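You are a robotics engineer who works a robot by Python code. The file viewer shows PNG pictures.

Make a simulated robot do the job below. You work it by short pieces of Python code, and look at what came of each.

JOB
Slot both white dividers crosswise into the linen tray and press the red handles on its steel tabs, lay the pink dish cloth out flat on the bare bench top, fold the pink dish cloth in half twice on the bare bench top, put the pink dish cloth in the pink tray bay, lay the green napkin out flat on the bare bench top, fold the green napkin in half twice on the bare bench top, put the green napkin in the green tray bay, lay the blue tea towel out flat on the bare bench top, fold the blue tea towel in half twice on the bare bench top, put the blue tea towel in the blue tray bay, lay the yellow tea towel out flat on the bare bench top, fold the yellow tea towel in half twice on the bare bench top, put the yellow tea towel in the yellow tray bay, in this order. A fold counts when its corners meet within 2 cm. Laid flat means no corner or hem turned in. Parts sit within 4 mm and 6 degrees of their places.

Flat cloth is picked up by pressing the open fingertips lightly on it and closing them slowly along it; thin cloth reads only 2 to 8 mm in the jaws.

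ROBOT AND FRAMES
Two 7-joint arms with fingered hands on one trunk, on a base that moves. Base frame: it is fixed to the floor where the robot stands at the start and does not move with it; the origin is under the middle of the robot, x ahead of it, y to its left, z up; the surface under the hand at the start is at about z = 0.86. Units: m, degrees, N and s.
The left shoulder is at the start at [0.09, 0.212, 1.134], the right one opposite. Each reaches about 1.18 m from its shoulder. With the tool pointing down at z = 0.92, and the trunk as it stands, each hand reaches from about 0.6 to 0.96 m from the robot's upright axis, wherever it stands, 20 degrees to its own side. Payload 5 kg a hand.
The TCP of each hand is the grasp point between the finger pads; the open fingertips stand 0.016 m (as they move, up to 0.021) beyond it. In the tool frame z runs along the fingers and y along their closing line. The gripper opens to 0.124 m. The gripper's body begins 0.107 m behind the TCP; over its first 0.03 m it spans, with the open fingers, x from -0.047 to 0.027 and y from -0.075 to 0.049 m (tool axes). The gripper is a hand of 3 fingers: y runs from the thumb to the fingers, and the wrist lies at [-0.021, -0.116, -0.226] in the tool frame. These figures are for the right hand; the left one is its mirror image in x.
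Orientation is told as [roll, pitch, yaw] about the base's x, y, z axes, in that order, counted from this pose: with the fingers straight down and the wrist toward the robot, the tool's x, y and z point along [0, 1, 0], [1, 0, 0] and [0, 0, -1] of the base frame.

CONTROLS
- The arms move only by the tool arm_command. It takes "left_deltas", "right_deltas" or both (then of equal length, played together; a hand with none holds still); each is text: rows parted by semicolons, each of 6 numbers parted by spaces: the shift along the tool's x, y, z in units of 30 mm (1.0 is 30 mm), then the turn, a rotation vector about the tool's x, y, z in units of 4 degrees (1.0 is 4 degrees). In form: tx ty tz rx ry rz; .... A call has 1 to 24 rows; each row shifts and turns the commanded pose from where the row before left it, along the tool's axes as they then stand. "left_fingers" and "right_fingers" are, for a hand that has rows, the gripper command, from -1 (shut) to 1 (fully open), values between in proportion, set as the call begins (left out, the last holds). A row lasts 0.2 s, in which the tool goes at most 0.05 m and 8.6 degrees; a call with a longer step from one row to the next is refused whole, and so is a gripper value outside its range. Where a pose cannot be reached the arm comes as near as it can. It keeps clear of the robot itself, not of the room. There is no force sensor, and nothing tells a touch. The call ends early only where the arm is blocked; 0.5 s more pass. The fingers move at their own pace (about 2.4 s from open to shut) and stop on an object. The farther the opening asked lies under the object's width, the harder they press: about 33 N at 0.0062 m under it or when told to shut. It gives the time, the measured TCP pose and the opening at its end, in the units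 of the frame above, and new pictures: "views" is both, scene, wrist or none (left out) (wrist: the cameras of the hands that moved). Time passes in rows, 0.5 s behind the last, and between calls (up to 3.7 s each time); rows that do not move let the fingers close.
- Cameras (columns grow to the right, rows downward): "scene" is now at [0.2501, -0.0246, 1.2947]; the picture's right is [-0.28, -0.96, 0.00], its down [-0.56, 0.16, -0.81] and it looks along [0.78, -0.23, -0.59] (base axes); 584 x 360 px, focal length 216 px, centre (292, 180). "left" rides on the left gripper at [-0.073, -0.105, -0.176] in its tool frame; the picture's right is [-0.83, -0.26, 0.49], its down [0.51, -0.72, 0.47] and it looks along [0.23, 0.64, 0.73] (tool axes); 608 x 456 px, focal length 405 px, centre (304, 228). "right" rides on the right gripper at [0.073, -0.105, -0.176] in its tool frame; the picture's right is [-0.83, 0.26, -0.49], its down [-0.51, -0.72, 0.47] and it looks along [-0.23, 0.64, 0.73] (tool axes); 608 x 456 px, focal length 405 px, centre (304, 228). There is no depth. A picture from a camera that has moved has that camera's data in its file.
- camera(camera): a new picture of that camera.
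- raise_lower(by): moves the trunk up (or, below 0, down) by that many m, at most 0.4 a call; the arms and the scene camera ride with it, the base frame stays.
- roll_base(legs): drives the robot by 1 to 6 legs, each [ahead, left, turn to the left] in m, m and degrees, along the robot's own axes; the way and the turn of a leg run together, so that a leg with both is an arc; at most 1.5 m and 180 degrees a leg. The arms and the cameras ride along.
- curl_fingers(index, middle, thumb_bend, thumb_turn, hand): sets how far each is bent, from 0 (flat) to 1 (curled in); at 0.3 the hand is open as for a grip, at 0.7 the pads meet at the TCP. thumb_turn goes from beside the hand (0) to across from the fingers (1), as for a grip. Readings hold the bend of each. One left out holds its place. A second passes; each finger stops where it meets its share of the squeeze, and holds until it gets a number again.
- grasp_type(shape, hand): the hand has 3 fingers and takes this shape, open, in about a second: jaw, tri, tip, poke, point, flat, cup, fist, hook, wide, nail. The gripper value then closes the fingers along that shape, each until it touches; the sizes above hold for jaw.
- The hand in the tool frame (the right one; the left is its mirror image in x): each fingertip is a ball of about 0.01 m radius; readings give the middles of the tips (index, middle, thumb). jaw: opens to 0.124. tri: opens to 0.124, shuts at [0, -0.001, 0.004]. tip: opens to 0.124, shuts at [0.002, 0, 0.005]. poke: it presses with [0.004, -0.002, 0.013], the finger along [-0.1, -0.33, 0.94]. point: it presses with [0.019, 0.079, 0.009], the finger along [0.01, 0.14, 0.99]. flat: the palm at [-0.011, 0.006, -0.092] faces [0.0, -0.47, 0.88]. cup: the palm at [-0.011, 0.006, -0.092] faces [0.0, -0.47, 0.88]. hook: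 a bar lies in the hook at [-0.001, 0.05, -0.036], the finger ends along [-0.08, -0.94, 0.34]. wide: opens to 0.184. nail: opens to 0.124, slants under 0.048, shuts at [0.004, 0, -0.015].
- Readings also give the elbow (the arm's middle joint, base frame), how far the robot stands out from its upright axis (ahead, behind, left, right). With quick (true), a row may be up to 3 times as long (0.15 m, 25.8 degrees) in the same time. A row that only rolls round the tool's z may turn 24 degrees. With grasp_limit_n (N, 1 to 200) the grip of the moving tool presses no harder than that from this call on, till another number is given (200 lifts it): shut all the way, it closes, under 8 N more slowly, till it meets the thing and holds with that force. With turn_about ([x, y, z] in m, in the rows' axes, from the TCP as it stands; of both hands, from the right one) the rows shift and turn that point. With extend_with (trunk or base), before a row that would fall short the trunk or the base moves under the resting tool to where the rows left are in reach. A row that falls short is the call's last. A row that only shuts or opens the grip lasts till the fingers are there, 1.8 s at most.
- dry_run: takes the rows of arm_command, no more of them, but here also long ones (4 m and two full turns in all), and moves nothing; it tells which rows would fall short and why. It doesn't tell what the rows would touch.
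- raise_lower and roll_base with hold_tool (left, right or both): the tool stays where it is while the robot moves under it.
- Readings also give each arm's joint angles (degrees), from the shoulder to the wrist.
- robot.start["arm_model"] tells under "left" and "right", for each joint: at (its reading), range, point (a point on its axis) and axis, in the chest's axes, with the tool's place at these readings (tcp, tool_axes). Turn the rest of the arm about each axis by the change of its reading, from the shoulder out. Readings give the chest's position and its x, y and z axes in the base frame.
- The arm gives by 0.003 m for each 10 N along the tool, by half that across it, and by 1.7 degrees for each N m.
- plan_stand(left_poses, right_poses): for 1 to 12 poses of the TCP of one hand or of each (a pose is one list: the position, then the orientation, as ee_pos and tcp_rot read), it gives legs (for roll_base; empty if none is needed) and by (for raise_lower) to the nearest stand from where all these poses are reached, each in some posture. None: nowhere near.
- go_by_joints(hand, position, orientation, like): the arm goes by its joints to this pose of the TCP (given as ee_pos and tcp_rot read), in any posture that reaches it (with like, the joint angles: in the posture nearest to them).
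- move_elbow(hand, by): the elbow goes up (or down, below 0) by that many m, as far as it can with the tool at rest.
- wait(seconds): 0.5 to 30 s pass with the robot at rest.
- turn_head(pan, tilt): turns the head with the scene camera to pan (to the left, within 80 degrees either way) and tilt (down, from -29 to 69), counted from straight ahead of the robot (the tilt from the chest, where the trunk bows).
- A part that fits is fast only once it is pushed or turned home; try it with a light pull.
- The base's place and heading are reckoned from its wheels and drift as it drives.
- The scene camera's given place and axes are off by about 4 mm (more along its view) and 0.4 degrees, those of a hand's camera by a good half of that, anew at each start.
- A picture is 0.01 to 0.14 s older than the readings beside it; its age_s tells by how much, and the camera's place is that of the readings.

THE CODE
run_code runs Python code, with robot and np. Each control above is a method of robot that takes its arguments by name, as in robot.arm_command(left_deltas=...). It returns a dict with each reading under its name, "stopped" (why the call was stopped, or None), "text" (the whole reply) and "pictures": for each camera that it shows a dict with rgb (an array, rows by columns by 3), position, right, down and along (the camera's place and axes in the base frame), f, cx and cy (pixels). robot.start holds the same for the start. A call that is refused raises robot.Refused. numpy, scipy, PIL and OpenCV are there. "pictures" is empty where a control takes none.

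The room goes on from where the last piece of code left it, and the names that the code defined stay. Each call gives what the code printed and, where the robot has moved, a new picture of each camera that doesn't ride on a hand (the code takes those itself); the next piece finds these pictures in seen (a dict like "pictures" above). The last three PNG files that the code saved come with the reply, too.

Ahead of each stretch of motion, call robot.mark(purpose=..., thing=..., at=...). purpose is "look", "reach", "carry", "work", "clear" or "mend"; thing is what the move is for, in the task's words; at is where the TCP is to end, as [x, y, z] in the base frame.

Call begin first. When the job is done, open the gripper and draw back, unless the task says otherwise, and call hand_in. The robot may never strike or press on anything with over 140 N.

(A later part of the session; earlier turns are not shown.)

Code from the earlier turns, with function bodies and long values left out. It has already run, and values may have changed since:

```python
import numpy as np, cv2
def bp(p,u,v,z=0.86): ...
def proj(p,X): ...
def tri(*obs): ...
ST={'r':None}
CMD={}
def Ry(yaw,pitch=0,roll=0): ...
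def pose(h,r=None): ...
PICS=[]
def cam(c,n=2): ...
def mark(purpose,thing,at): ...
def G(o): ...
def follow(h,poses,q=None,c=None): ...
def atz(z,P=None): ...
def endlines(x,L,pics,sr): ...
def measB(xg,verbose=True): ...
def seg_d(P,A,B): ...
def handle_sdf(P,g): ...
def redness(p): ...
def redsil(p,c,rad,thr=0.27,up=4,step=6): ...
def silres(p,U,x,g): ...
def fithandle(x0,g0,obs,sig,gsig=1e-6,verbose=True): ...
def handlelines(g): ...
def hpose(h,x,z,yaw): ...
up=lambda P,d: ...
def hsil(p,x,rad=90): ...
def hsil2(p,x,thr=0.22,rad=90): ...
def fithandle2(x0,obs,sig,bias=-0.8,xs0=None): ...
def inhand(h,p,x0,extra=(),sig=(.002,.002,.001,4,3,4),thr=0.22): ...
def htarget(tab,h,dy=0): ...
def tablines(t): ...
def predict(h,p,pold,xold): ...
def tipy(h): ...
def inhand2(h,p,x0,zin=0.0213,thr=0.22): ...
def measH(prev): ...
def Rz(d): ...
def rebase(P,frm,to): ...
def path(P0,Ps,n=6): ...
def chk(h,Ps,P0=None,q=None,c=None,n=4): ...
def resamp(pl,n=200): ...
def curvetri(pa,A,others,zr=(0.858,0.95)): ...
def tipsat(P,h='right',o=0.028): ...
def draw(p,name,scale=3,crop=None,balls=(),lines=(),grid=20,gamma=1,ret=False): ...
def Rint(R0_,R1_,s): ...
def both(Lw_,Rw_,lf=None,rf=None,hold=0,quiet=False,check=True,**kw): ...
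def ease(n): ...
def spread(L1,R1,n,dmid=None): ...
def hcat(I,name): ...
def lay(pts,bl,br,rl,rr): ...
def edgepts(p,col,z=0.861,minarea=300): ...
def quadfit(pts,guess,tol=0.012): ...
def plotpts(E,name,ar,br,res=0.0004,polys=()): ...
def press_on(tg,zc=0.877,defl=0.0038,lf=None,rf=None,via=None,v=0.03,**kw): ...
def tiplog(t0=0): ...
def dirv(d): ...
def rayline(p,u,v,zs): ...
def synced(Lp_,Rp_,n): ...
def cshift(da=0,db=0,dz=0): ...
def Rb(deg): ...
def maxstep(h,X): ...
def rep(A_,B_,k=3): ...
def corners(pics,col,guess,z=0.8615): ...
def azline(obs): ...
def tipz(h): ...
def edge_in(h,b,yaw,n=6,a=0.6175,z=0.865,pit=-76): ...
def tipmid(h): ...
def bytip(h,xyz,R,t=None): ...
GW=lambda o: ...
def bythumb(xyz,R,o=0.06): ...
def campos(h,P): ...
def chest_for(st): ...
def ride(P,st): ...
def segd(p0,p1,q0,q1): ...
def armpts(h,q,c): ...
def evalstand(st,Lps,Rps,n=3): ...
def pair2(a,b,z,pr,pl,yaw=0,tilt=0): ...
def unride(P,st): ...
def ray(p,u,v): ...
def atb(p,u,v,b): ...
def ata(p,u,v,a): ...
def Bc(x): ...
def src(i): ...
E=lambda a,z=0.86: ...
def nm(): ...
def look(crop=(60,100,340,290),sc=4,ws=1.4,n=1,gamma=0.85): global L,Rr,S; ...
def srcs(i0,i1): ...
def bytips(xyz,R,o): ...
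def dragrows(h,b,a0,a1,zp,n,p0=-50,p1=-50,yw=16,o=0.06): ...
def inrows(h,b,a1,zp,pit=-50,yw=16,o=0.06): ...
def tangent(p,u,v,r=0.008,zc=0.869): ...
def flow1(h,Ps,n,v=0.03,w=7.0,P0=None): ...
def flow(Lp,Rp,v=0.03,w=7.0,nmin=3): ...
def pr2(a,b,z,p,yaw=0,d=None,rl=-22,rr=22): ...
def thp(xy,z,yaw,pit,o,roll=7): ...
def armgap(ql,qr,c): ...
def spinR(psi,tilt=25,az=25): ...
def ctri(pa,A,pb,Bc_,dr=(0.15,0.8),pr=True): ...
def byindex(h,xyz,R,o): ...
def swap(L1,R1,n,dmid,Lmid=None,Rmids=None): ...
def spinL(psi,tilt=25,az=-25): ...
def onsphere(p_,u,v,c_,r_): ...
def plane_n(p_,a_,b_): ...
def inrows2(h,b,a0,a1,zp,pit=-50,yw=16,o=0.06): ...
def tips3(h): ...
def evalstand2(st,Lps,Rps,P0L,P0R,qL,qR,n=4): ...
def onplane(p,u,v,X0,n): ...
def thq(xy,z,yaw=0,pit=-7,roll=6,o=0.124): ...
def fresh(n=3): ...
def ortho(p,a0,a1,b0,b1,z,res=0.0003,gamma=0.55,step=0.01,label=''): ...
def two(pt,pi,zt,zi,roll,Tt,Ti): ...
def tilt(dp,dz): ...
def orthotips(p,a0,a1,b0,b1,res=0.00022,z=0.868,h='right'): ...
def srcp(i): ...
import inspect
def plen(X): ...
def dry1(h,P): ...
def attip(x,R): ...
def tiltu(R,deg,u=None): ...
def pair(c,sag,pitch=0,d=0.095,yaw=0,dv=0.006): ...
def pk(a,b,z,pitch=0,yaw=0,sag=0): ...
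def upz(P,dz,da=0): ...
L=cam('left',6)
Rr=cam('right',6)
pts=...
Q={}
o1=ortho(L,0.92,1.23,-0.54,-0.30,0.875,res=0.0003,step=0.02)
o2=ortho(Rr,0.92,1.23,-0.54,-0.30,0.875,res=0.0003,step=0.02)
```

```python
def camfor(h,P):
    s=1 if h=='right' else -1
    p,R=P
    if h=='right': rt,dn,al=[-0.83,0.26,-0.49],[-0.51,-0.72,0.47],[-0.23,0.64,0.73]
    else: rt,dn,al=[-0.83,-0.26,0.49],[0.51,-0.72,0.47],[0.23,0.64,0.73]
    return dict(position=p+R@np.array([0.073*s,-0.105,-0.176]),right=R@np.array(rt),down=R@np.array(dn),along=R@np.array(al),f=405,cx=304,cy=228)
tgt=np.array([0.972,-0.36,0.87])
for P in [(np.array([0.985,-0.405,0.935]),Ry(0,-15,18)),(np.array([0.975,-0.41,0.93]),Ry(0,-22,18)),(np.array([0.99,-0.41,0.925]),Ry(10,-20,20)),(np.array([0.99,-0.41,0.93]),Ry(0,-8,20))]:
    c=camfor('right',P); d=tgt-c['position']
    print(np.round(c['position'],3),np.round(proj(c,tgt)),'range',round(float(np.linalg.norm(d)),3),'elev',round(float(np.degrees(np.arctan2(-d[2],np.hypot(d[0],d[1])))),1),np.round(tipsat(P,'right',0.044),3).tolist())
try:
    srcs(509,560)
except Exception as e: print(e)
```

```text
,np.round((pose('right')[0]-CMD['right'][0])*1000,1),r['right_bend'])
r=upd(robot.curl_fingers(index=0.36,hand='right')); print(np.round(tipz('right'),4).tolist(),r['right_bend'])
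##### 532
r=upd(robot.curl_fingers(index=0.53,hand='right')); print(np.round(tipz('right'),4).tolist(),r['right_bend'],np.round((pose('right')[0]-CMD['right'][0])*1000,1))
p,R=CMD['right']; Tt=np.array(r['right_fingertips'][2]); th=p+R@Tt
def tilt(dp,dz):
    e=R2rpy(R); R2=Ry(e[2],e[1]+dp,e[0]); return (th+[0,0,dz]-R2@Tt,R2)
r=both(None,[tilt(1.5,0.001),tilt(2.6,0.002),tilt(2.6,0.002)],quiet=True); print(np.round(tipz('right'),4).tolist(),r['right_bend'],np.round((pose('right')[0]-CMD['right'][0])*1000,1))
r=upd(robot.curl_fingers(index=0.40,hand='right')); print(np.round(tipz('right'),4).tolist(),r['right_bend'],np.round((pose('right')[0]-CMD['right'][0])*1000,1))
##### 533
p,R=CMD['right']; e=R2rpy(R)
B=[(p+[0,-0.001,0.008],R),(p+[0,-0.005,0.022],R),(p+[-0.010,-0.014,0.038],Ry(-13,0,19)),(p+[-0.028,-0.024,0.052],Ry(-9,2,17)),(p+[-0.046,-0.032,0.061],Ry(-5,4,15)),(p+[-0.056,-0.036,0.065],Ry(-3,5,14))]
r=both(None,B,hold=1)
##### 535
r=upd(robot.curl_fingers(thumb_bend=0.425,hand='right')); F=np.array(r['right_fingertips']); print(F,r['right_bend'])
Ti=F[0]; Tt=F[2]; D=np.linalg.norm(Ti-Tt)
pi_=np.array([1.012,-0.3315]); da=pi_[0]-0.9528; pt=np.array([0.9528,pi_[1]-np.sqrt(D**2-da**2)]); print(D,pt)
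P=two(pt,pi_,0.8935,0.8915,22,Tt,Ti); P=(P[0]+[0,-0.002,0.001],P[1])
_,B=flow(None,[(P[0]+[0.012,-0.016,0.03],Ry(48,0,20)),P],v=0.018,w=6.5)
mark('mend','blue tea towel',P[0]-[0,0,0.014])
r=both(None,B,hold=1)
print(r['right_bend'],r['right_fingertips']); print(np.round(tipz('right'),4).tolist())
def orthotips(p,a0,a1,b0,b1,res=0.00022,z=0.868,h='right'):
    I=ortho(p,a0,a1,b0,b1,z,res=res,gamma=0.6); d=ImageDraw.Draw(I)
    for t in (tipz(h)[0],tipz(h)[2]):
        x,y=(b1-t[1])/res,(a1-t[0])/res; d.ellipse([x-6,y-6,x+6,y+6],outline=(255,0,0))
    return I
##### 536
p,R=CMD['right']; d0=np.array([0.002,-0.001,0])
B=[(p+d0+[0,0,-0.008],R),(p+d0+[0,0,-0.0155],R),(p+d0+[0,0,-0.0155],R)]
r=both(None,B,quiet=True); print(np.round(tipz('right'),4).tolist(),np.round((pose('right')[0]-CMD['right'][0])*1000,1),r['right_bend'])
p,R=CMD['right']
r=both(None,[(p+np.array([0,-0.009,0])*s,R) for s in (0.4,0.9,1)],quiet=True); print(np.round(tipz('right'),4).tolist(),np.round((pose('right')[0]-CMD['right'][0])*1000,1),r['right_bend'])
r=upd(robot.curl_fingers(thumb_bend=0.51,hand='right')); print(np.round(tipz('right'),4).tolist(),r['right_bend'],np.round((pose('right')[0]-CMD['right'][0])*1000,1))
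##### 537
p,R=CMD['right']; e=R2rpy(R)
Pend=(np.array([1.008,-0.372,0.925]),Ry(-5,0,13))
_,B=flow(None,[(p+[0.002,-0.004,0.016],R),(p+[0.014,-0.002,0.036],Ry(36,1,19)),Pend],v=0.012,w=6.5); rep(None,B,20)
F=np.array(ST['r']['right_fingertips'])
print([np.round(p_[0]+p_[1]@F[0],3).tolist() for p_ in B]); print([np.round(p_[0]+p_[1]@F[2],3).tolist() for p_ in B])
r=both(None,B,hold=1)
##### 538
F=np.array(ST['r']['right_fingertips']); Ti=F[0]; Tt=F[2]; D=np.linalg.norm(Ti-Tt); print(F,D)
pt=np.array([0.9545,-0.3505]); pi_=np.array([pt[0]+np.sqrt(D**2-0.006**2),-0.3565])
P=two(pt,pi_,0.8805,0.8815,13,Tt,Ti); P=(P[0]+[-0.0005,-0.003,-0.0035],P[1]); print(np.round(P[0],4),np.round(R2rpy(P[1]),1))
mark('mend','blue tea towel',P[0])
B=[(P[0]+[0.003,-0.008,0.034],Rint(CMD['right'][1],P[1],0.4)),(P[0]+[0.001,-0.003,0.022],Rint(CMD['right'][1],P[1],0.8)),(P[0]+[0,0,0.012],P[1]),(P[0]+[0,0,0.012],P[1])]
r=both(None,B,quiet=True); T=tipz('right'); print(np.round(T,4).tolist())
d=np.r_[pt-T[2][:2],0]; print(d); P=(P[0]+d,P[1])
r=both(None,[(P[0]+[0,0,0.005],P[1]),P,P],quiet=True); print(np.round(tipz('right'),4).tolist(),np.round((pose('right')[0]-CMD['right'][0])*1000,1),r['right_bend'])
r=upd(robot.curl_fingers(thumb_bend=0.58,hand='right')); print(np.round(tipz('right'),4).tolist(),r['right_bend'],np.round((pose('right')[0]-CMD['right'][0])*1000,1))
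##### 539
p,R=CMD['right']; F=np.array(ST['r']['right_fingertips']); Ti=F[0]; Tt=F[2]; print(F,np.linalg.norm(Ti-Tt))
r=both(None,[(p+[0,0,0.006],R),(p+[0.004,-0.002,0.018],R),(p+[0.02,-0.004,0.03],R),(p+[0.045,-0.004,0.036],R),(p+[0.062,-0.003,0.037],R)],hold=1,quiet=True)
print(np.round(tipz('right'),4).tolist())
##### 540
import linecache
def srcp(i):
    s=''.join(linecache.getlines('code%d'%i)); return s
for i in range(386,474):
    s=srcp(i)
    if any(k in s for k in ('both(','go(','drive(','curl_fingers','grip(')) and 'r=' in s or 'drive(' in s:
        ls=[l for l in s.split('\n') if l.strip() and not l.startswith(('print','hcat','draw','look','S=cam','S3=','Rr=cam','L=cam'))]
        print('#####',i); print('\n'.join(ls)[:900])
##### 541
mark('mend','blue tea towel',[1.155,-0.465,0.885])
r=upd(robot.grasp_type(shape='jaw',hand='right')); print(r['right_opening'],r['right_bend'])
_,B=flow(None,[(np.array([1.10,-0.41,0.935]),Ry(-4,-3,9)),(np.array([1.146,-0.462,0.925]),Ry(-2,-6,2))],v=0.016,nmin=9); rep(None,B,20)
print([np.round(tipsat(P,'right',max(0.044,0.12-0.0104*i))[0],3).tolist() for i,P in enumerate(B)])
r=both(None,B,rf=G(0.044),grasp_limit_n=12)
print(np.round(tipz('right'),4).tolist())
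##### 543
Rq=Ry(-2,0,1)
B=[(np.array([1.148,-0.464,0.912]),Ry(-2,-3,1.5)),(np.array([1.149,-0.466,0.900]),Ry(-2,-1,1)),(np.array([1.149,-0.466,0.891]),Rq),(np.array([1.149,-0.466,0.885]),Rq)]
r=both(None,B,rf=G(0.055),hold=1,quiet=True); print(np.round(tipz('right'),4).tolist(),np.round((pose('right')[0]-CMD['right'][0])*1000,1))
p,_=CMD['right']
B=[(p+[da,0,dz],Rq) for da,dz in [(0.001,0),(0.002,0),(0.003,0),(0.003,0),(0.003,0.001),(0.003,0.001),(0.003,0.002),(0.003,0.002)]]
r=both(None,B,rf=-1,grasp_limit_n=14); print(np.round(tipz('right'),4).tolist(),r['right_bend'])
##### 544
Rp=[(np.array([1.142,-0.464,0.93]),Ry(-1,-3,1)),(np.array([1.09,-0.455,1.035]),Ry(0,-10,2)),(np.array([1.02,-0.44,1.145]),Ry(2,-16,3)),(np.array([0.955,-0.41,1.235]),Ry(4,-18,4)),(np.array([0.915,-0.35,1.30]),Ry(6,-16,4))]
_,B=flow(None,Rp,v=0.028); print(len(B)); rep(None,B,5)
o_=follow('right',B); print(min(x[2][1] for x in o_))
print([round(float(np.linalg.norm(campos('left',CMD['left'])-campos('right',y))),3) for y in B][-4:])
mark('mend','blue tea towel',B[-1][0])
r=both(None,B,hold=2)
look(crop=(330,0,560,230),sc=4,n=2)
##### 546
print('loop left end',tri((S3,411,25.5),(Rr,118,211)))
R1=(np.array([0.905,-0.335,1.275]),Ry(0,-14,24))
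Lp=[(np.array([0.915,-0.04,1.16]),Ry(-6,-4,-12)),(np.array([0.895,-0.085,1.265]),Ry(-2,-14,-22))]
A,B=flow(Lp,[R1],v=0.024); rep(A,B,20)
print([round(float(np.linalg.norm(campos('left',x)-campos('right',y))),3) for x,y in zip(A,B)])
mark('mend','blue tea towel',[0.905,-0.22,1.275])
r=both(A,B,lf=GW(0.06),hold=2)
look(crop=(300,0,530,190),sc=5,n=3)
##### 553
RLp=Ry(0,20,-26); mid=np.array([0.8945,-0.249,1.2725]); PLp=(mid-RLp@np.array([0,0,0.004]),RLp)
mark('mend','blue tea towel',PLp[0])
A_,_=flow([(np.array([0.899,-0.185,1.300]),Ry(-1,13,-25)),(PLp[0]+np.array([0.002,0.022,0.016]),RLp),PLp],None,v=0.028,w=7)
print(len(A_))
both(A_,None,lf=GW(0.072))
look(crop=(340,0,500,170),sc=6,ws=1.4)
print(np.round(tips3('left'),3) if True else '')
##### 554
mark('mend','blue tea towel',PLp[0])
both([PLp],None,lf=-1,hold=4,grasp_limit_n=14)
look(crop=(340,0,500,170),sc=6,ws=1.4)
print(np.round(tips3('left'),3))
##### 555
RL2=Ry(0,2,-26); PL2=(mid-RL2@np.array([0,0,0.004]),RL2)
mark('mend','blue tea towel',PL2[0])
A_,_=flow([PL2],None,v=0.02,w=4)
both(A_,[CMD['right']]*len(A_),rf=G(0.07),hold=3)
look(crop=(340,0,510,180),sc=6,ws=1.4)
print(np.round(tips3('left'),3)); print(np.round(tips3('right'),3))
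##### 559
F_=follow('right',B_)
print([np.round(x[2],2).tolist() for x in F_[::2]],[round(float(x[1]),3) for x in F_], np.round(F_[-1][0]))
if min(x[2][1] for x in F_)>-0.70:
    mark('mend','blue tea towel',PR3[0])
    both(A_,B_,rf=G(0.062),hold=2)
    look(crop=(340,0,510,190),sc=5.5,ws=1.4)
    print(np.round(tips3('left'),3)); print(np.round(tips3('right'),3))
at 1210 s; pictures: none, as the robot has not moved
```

```python
import sys; print(sys._getframe().f_code.co_filename)
for P in [(np.array([0.985,-0.405,0.935]),Ry(0,-15,18)),(np.array([0.975,-0.41,0.93]),Ry(0,-22,18)),(np.array([0.99,-0.41,0.925]),Ry(10,-20,20)),(np.array([0.99,-0.41,0.93]),Ry(0,-8,20)),(np.array([0.985,-0.41,0.925]),Ry(-25,-10,20))]:
    c=camfor('right',P); d=tgt-c['position']
    print(np.round(c['position'],3),np.round(proj(c,tgt)),'range',round(float(np.linalg.norm(d)),3),'elev',round(float(np.degrees(np.arctan2(-d[2],np.hypot(d[0],d[1])))),1),np.round(tipsat(P,'right',0.044),3).tolist())
```

```text
code587
[ 0.834 -0.39   1.091] [201. 374.] range 0.262 elev 57.5 [[1.017, -0.396, 0.941], [1.018, -0.419, 0.934], [0.954, -0.404, 0.924]]
[ 0.806 -0.395  1.067] [196. 361.] range 0.259 elev 49.3 [[1.006, -0.401, 0.94], [1.008, -0.424, 0.933], [0.945, -0.409, 0.915]]
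[ 0.827 -0.43   1.068] [194. 362.] range 0.255 elev 50.9 [[1.019, -0.396, 0.934], [1.025, -0.417, 0.926], [0.96, -0.414, 0.911]]
[ 0.86  -0.402  1.104] [199. 366.] range 0.263 elev 62.9 [[1.022, -0.401, 0.933], [1.023, -0.423, 0.924], [0.958, -0.409, 0.923]]
[ 0.865 -0.345  1.094] [204. 394.] range 0.249 elev 64.2 [[1.018, -0.415, 0.929], [1.01, -0.436, 0.921], [0.956, -0.396, 0.916]]
(A_, B_, k=3)
at 1210 s; pictures: none, as the robot has not moved
```

```python
PH=(np.array([0.977,-0.41,0.932]),Ry(0,-21,18))
_,B_=flow(None,[(np.array([0.945,-0.428,0.98]),Ry(0,-9,18)),PH],v=0.03,w=6)
mark('mend','blue tea towel',PH[0])
both(None,B_,hold=1)
Rr=cam('right',8)
draw(Rr,nm(),scale=10,crop=(140,300,280,410),gamma=0.55,grid=10)
o2=ortho(Rr,0.95,1.02,-0.41,-0.33,0.868,res=0.00008); hcat([o2],nm())
draw(Rr,nm(),scale=2.4,gamma=0.7,grid=40)
```

```text
t 1211.8 stopped: None base [ 0.2509  0.0215 -9.6   ] chest z 1.1476
  left [ 0.9287 -0.2385  1.101 ] [-18.1   0.  -10.1] open 0.041 elb [0.83 0.31 1.26] q [140  25 -87 109  70 -76  94] err [-1.3  1.5  1. ]
  right [ 0.9769 -0.4073  0.9304] [ 18.1 -21.    0.1] open 0.0452 elb [ 0.39 -0.67  1.06] q [ 90  72 -57 112  65 -35  37] err [-0.1  2.7 -1.6]
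at 1212 s; pictures: scene, p36.png, p37.png, p38.png
```

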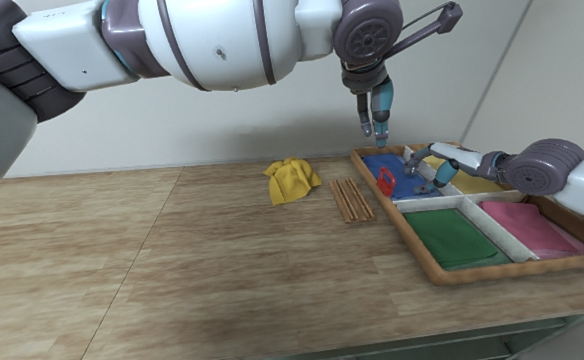

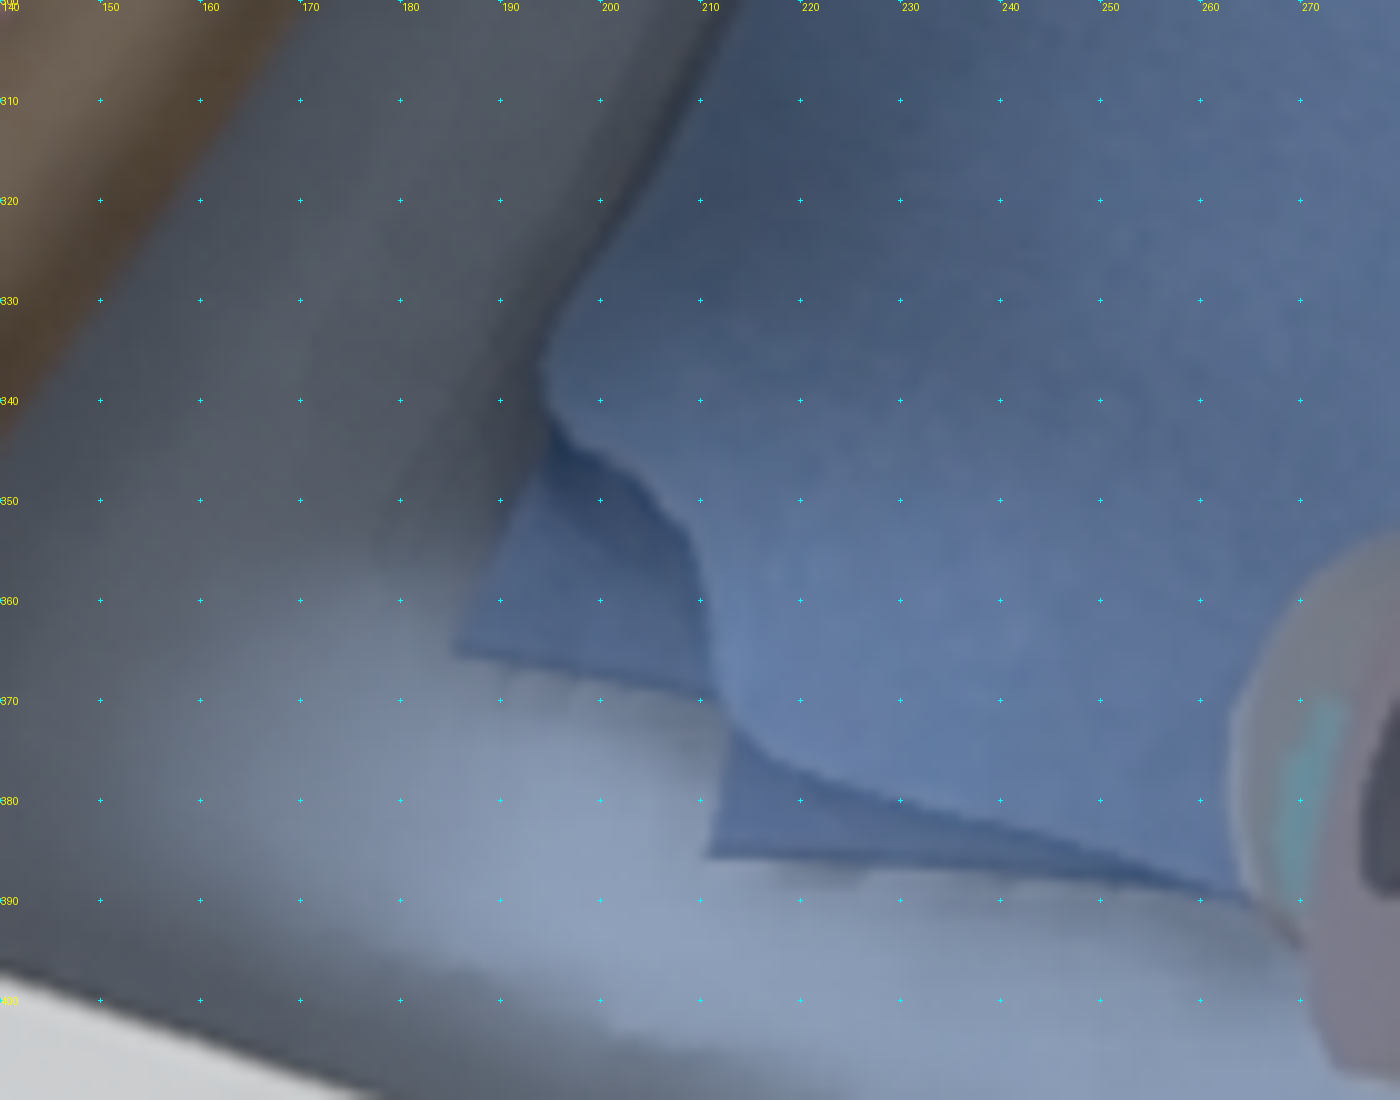

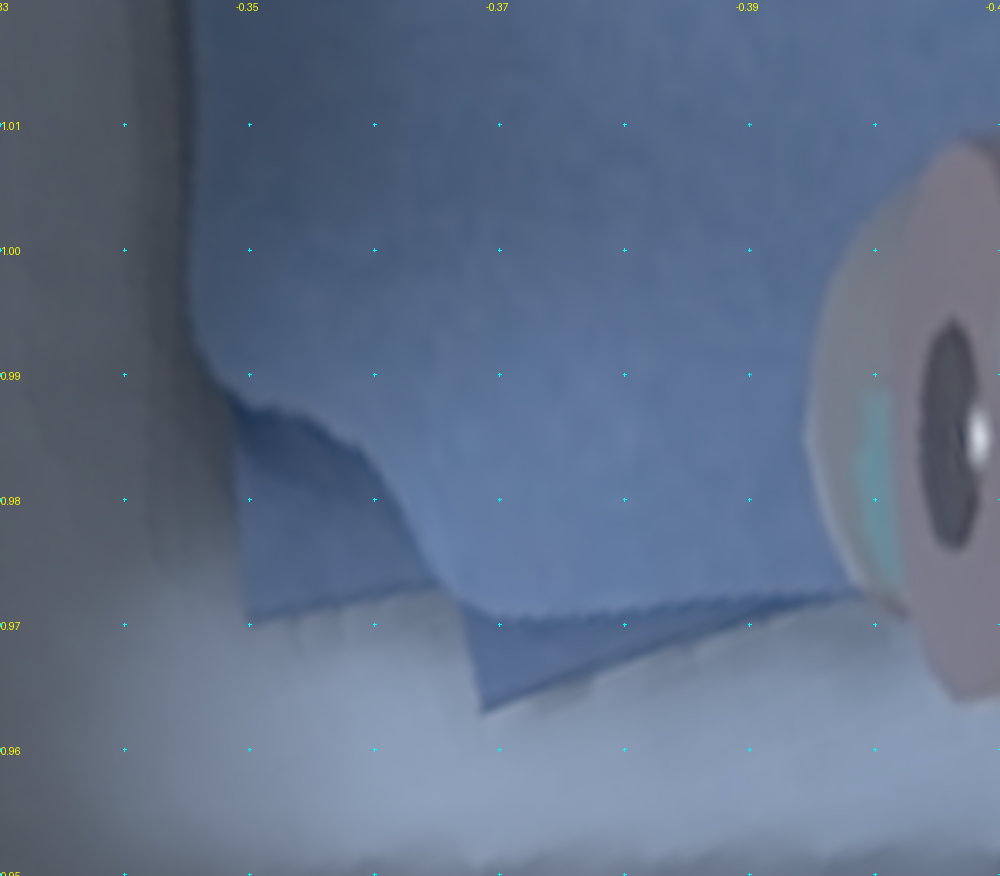

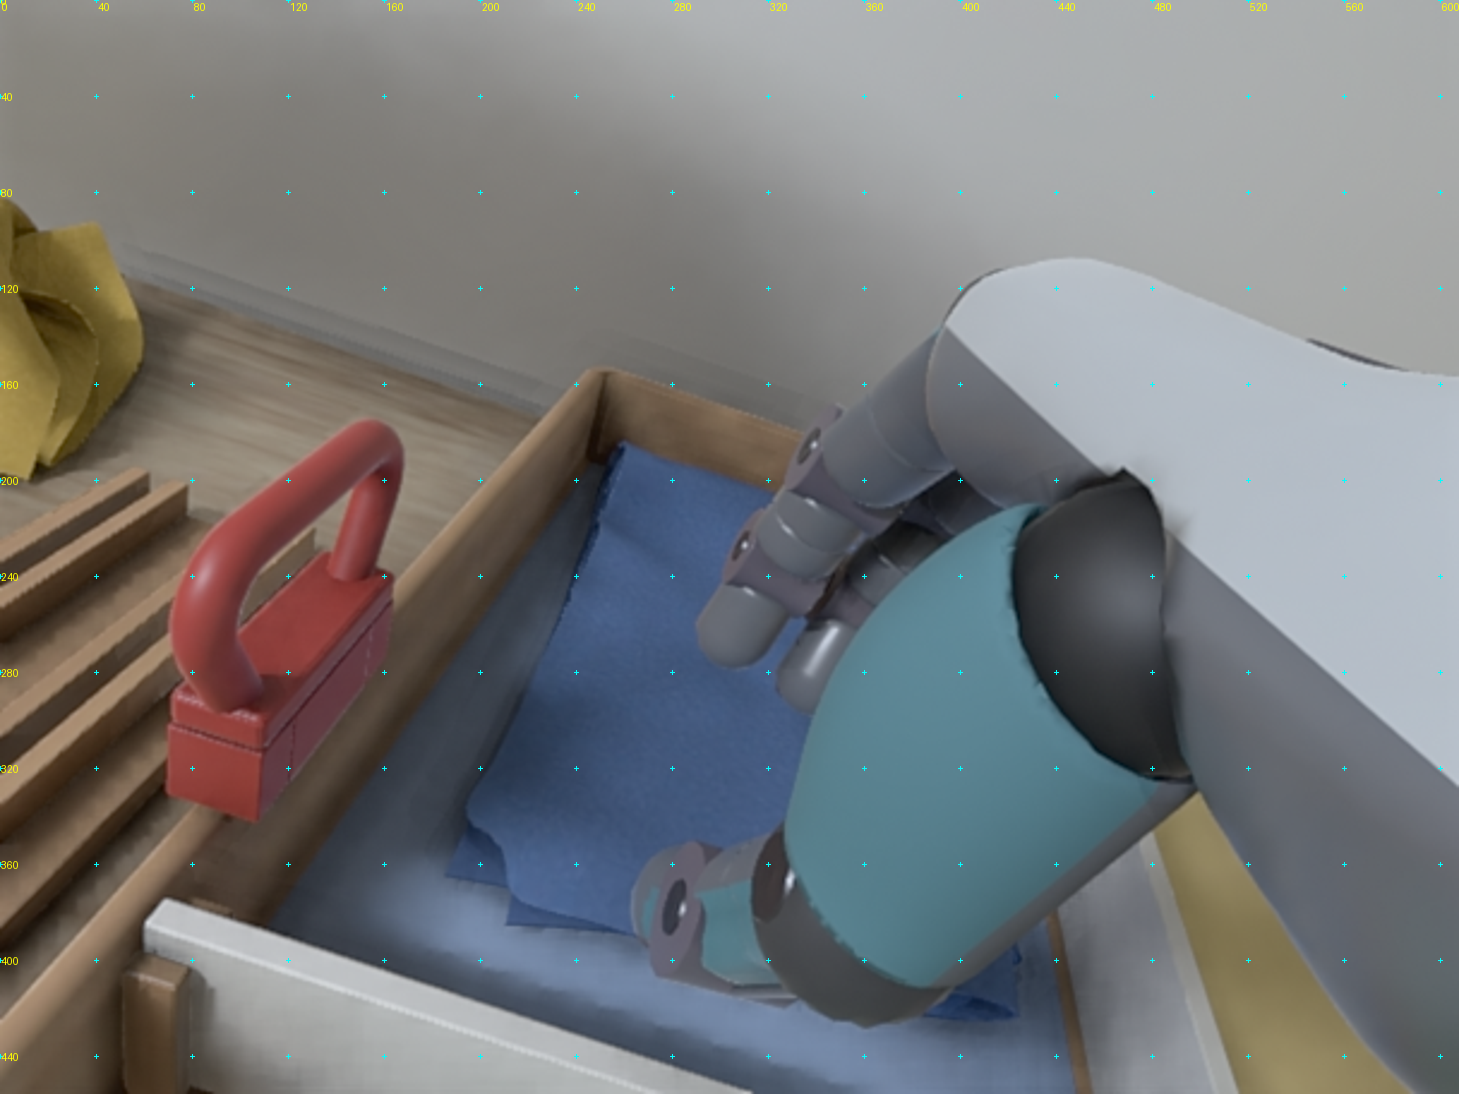

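```python
R_old=[p for p in PICS if p is not Rr and np.linalg.norm(p['position']-np.array([0.8093,-0.4358,1.235]))<0.002][-1] if isinstance(PICS,list) and isinstance(PICS[-1],dict) else None
print(type(PICS),type(PICS[-1]) if isinstance(PICS,list) else None, R_old is not None)
L=cam('left',6)
for k,l_,ro_,r_ in (('c1',(429.5,330),(196,283),(185,365.7)),('c2',(448,327.5),(211,296),(210.3,386))):
    if R_old is not None: print(k,tri((R_old,)+ro_,(Rr,)+r_), tri((L,)+l_,(R_old,)+ro_,(Rr,)+r_))
draw(Rr,nm(),scale=12,crop=(360,360,460,440),gamma=0.5,grid=10)
draw(L,nm(),scale=8,crop=(400,200,560,350),gamma=0.5,grid=10)
```

```text
<class 'list'> <class 'dict'> True
c1 (array([ 0.9736, -0.35  ,  0.8628]), [array([-1.1, -0.6]), array([1.7, 1.1])]) (array([ 0.9706, -0.351 ,  0.8671]), [array([-0.4, -0.4]), array([-1.5,  0.3]), array([2.3, 0.5])])
c2 (array([ 0.966, -0.369,  0.863]), [array([-1. , -0.7]), array([1.6, 1.2])]) (array([ 0.964 , -0.3694,  0.8658]), [array([-0.4, -0.7]), array([-1.4,  0. ]), array([1.7, 1.2])])
at 1212 s; pictures: p39.png, p0.png
```

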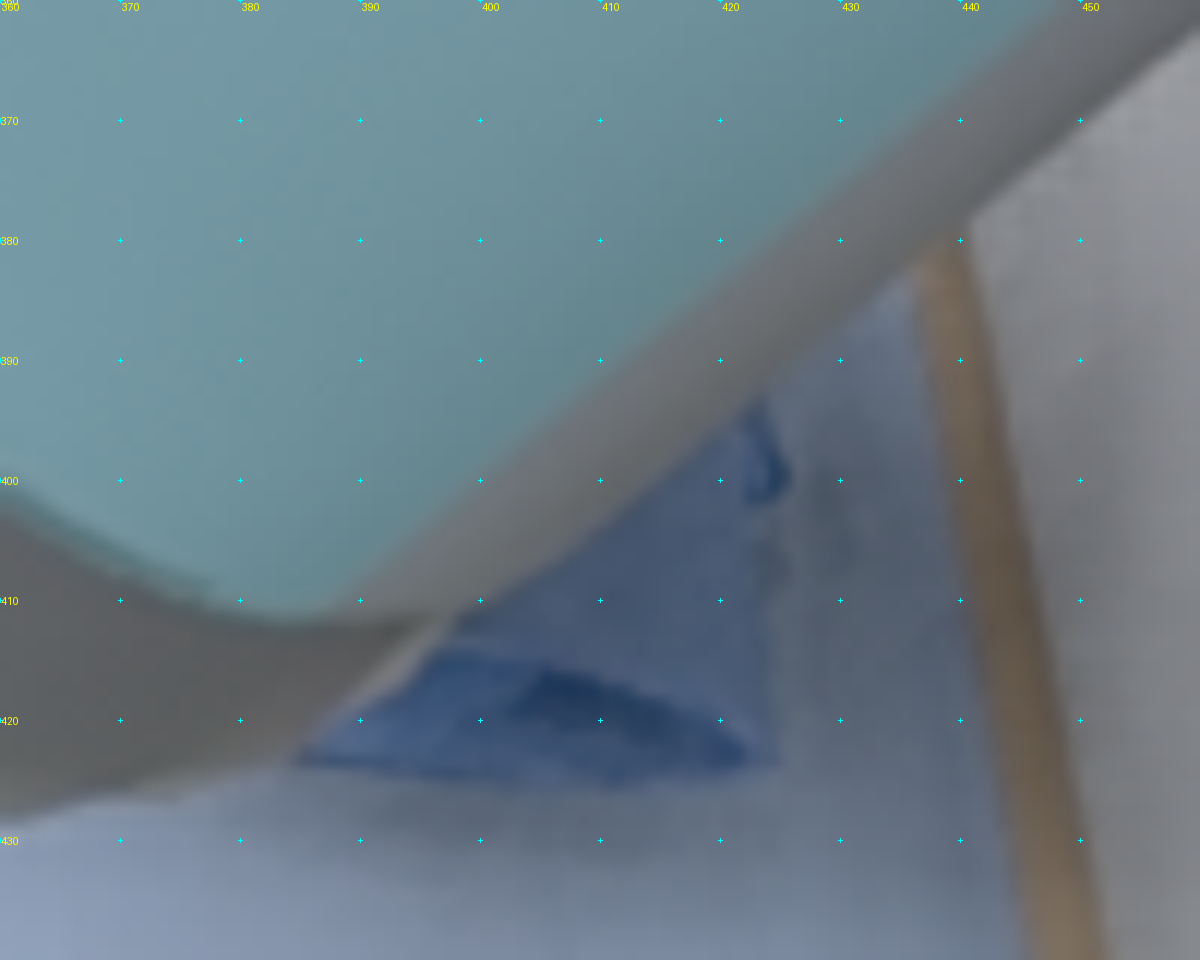

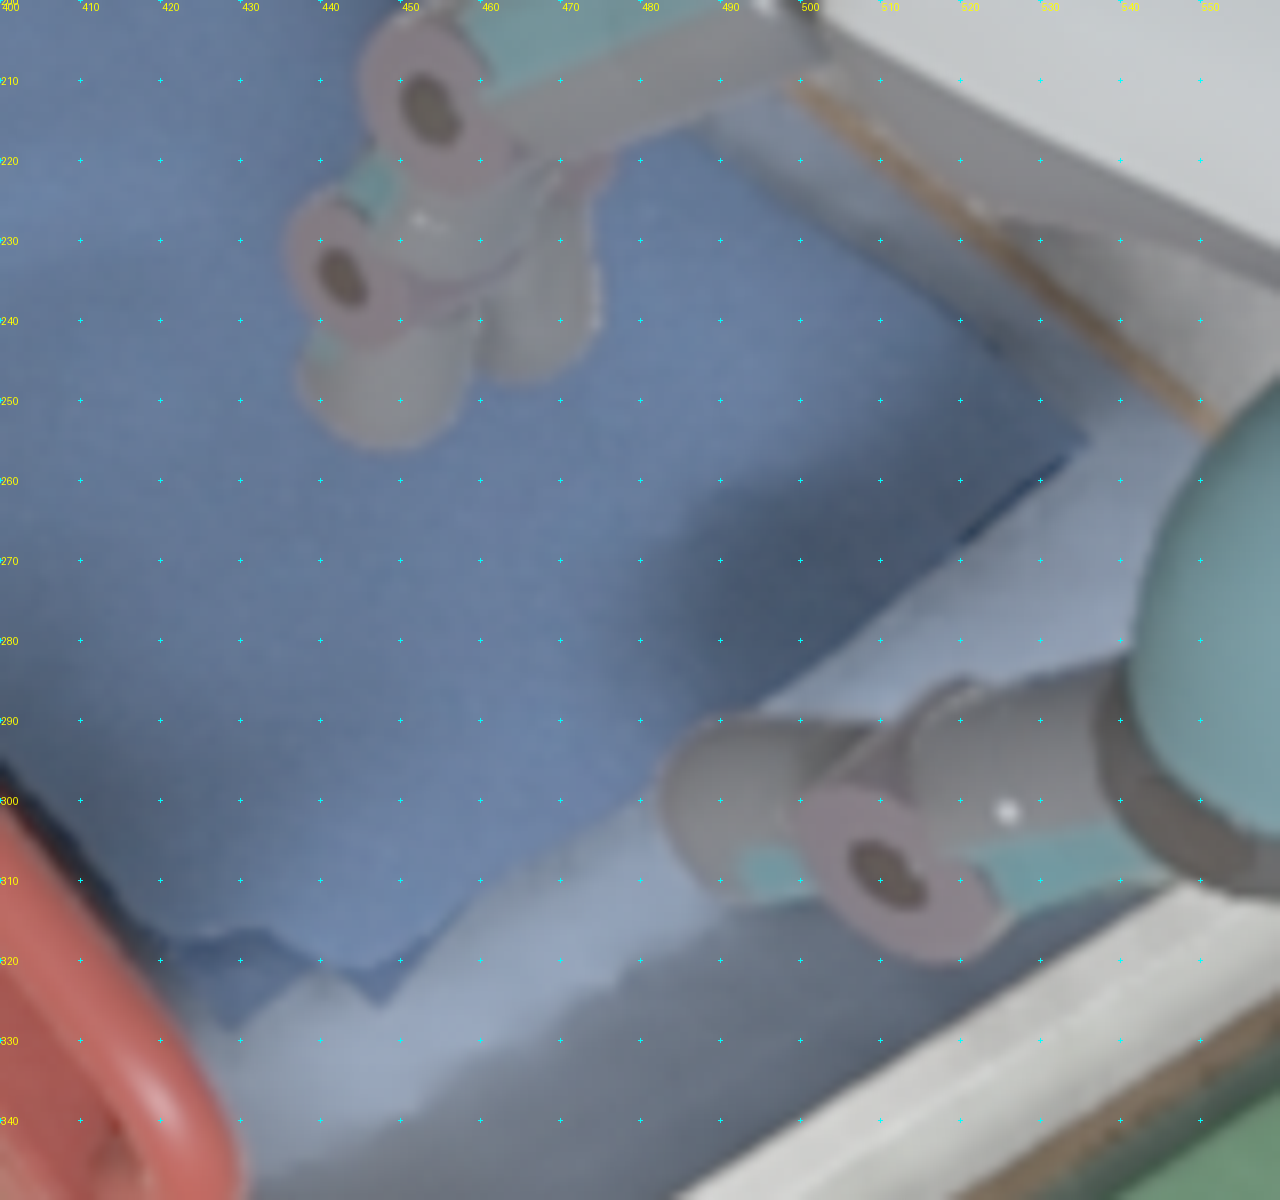

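```python
Rq=Ry(-15,3,0); Pp=(np.array([1.033,-0.3835,0.8835]),Rq)
A_,B_=flow([(np.array([0.875,-0.135,1.085]),Ry(-28,0,-18))],[(np.array([1.012,-0.402,0.94]),Ry(-7,-9,9)),upz(Pp,0.022)],v=0.022,w=5)
print(len(A_),[round(float(np.linalg.norm(campos('right',y)-x[0])),3) for x,y in zip(A_,B_)])
FR=follow('right',B_); print(min(x[2][1] for x in FR),max(x[1] for x in FR))
mark('mend','blue tea towel',Pp[0])
both(A_,B_,rf=G(0.040),grasp_limit_n=12)
print(np.round(tips3('right'),4))
look(crop=(350,110,480,215),sc=8,ws=1.4,n=2,gamma=0.7)
```

```text
9 [0.188, 0.177, 0.166, 0.159, 0.155, 0.157, 0.162, 0.169, 0.175]
-0.6635030680557958 7.621476314909238e-06
t 1214.1 stopped: None base [ 0.251   0.0215 -9.6   ] chest z 1.1467
  left [ 0.872  -0.1343  1.0844] [-18.    0.1 -27.9] open 0.041 elb [0.79 0.44 1.23] q [137  41 -84 122  78 -67  74] err [-3.   0.7 -0.6]
  right [ 1.0354 -0.3816  0.9037] [  0.1   3.4 -15.2] open 0.0392 elb [ 0.56 -0.59  1.05] q [105  50 -65  99  54 -81  50] err [ 2.4  1.9 -1.8]
[[ 1.0664 -0.3816  0.8969]
 [ 1.0595 -0.4045  0.8972]
 [ 1.0053 -0.3736  0.9025]]
at 1214 s; pictures: scene, p1.png, p2.png
```

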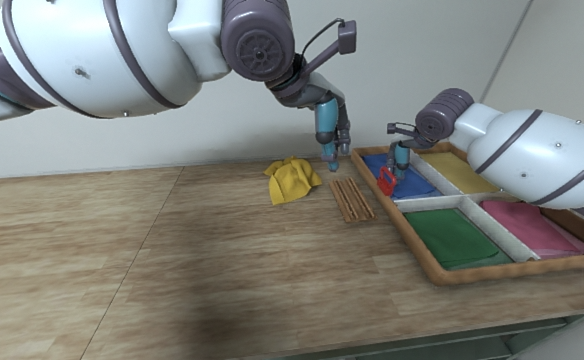

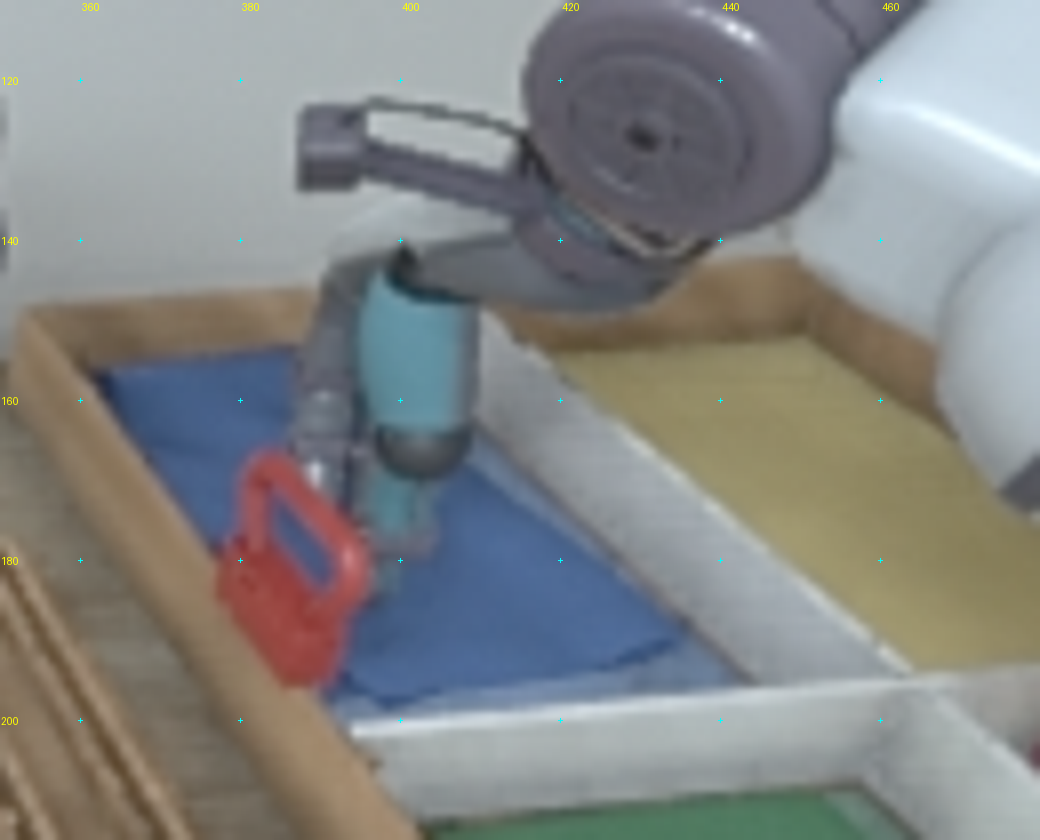

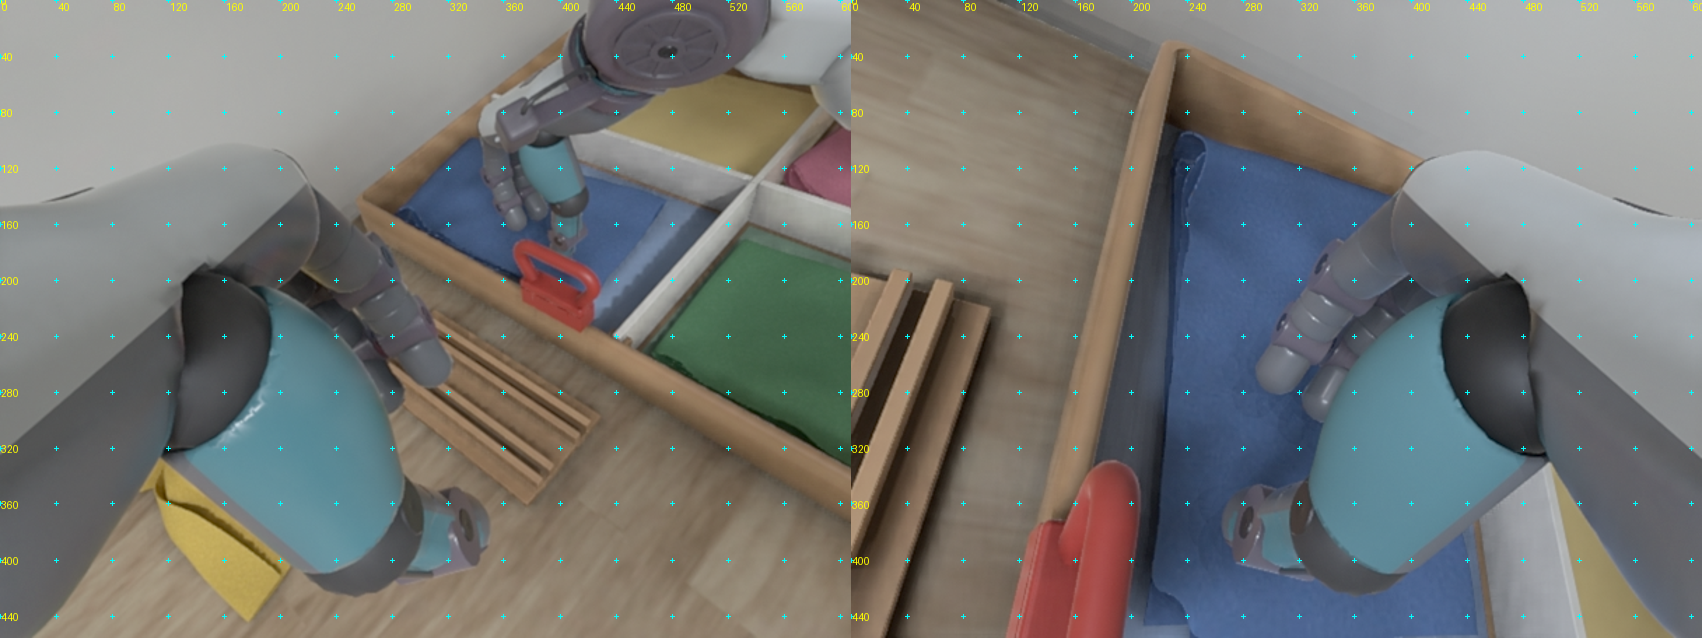

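```python
Rr=cam('right',8)
draw(Rr,nm(),scale=9,crop=(190,340,310,456),gamma=0.5,grid=10)
o2=ortho(Rr,0.955,1.22,-0.40,-0.315,0.870,res=0.00022,step=0.02); hcat([o2],nm())
```

```text
at 1214 s; pictures: p3.png, p4.png
```

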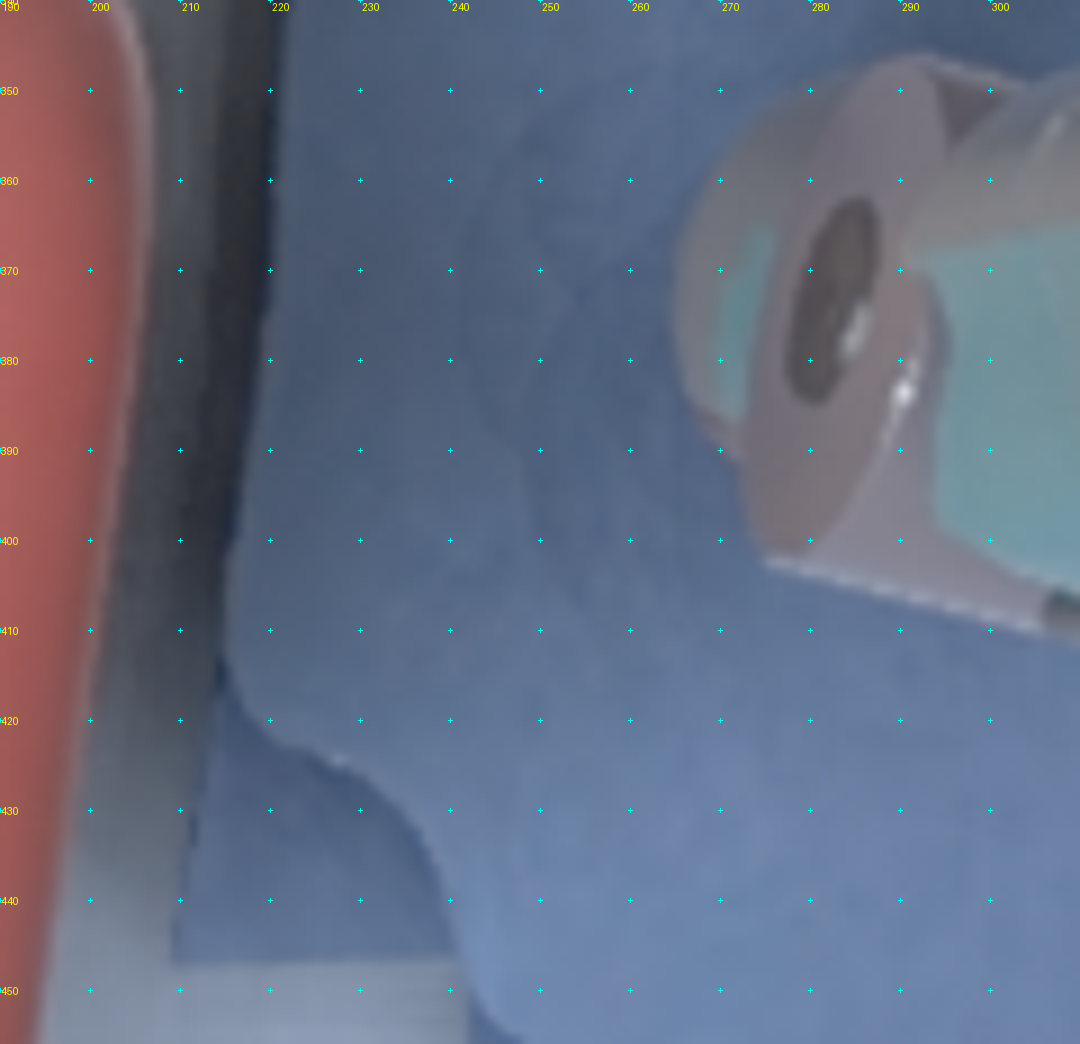

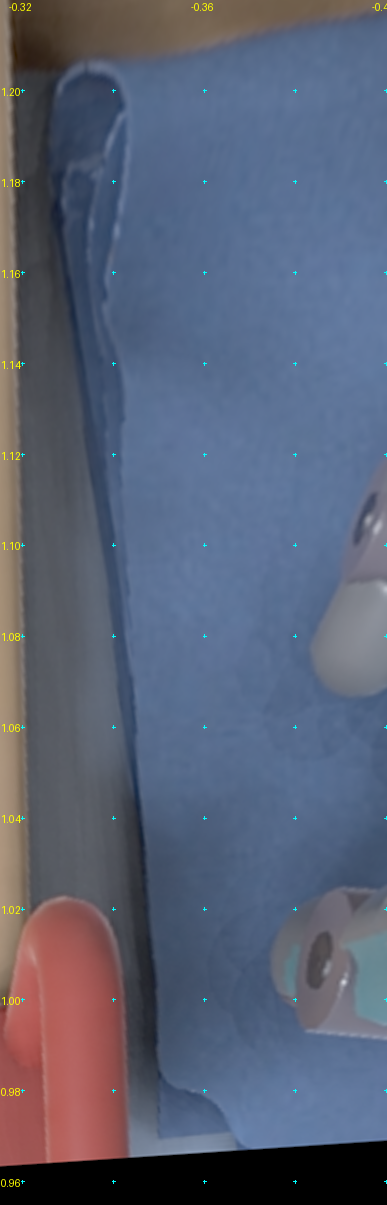

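```python
Rq=Ry(-15,-2,0); p0=np.array([1.0305,-0.385,0.8850])
B_=[(p0+[0,0,0.012],Ry(-15,0,0)),(p0+[0,0,0.004],Rq),(p0,Rq),(p0,Rq)]
both(None,B_,quiet=True); print(np.round(tips3('right'),4).tolist(),np.round((pose('right')[0]-CMD['right'][0])*1000,1))
dq=Rq[:,1]*np.array([1,1,0])
B_=[(p0+dq*s+[0,0,dz],Rq) for s,dz in [(0.002,0),(0.004,0),(0.006,0),(0.007,0.001),(0.007,0.002),(0.007,0.003),(0.007,0.003)]]
both(None,B_,rf=-1,grasp_limit_n=12,quiet=True); print(np.round(tips3('right'),4).tolist(),ST['r']['right_opening'],ST['r']['right_bend'])
p1=CMD['right'][0]
B_=[(p1+dq*s+[0,0,dz],Ry(-15,pt,0)) for s,dz,pt in [(0.001,0.006,0),(0.003,0.016,3),(0.005,0.026,6),(0.006,0.032,8)]]
both(None,B_,hold=1)
look(crop=(350,110,480,215),sc=8,ws=1.4,n=2,gamma=0.7)
draw(Rr,nm(),scale=6,crop=(170,270,370,456),gamma=0.55,grid=10)
```

```text
[[1.062, -0.3832, 0.8818], [1.055, -0.4062, 0.8821], [1.0014, -0.375, 0.882]] [-0.   1.9  0.8]
[[1.0465, -0.3785, 0.8804], [1.037, -0.4008, 0.8817], [1.0254, -0.3822, 0.8809]] 0.0 [0.7, 0.71, 0.7, 1.0]
t 1218.5 stopped: None base [ 0.251   0.0215 -9.6   ] chest z 1.1471
  left [ 0.8715 -0.1334  1.0839] [-18.    0.1 -27.9] open 0.041 elb [0.79 0.44 1.23] q [137  41 -84 122  78 -67  74] err [-3.5  1.6 -1.1]
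  right [ 1.0446 -0.3861  0.9181] [  0.1   8.3 -15. ] open 0.0 elb [ 0.58 -0.59  1.06] q [107  48 -64  94  59 -84  46] err [ 1.6  2.3 -1.9]
at 1219 s; pictures: scene, p5.png, p6.png, p7.png
```

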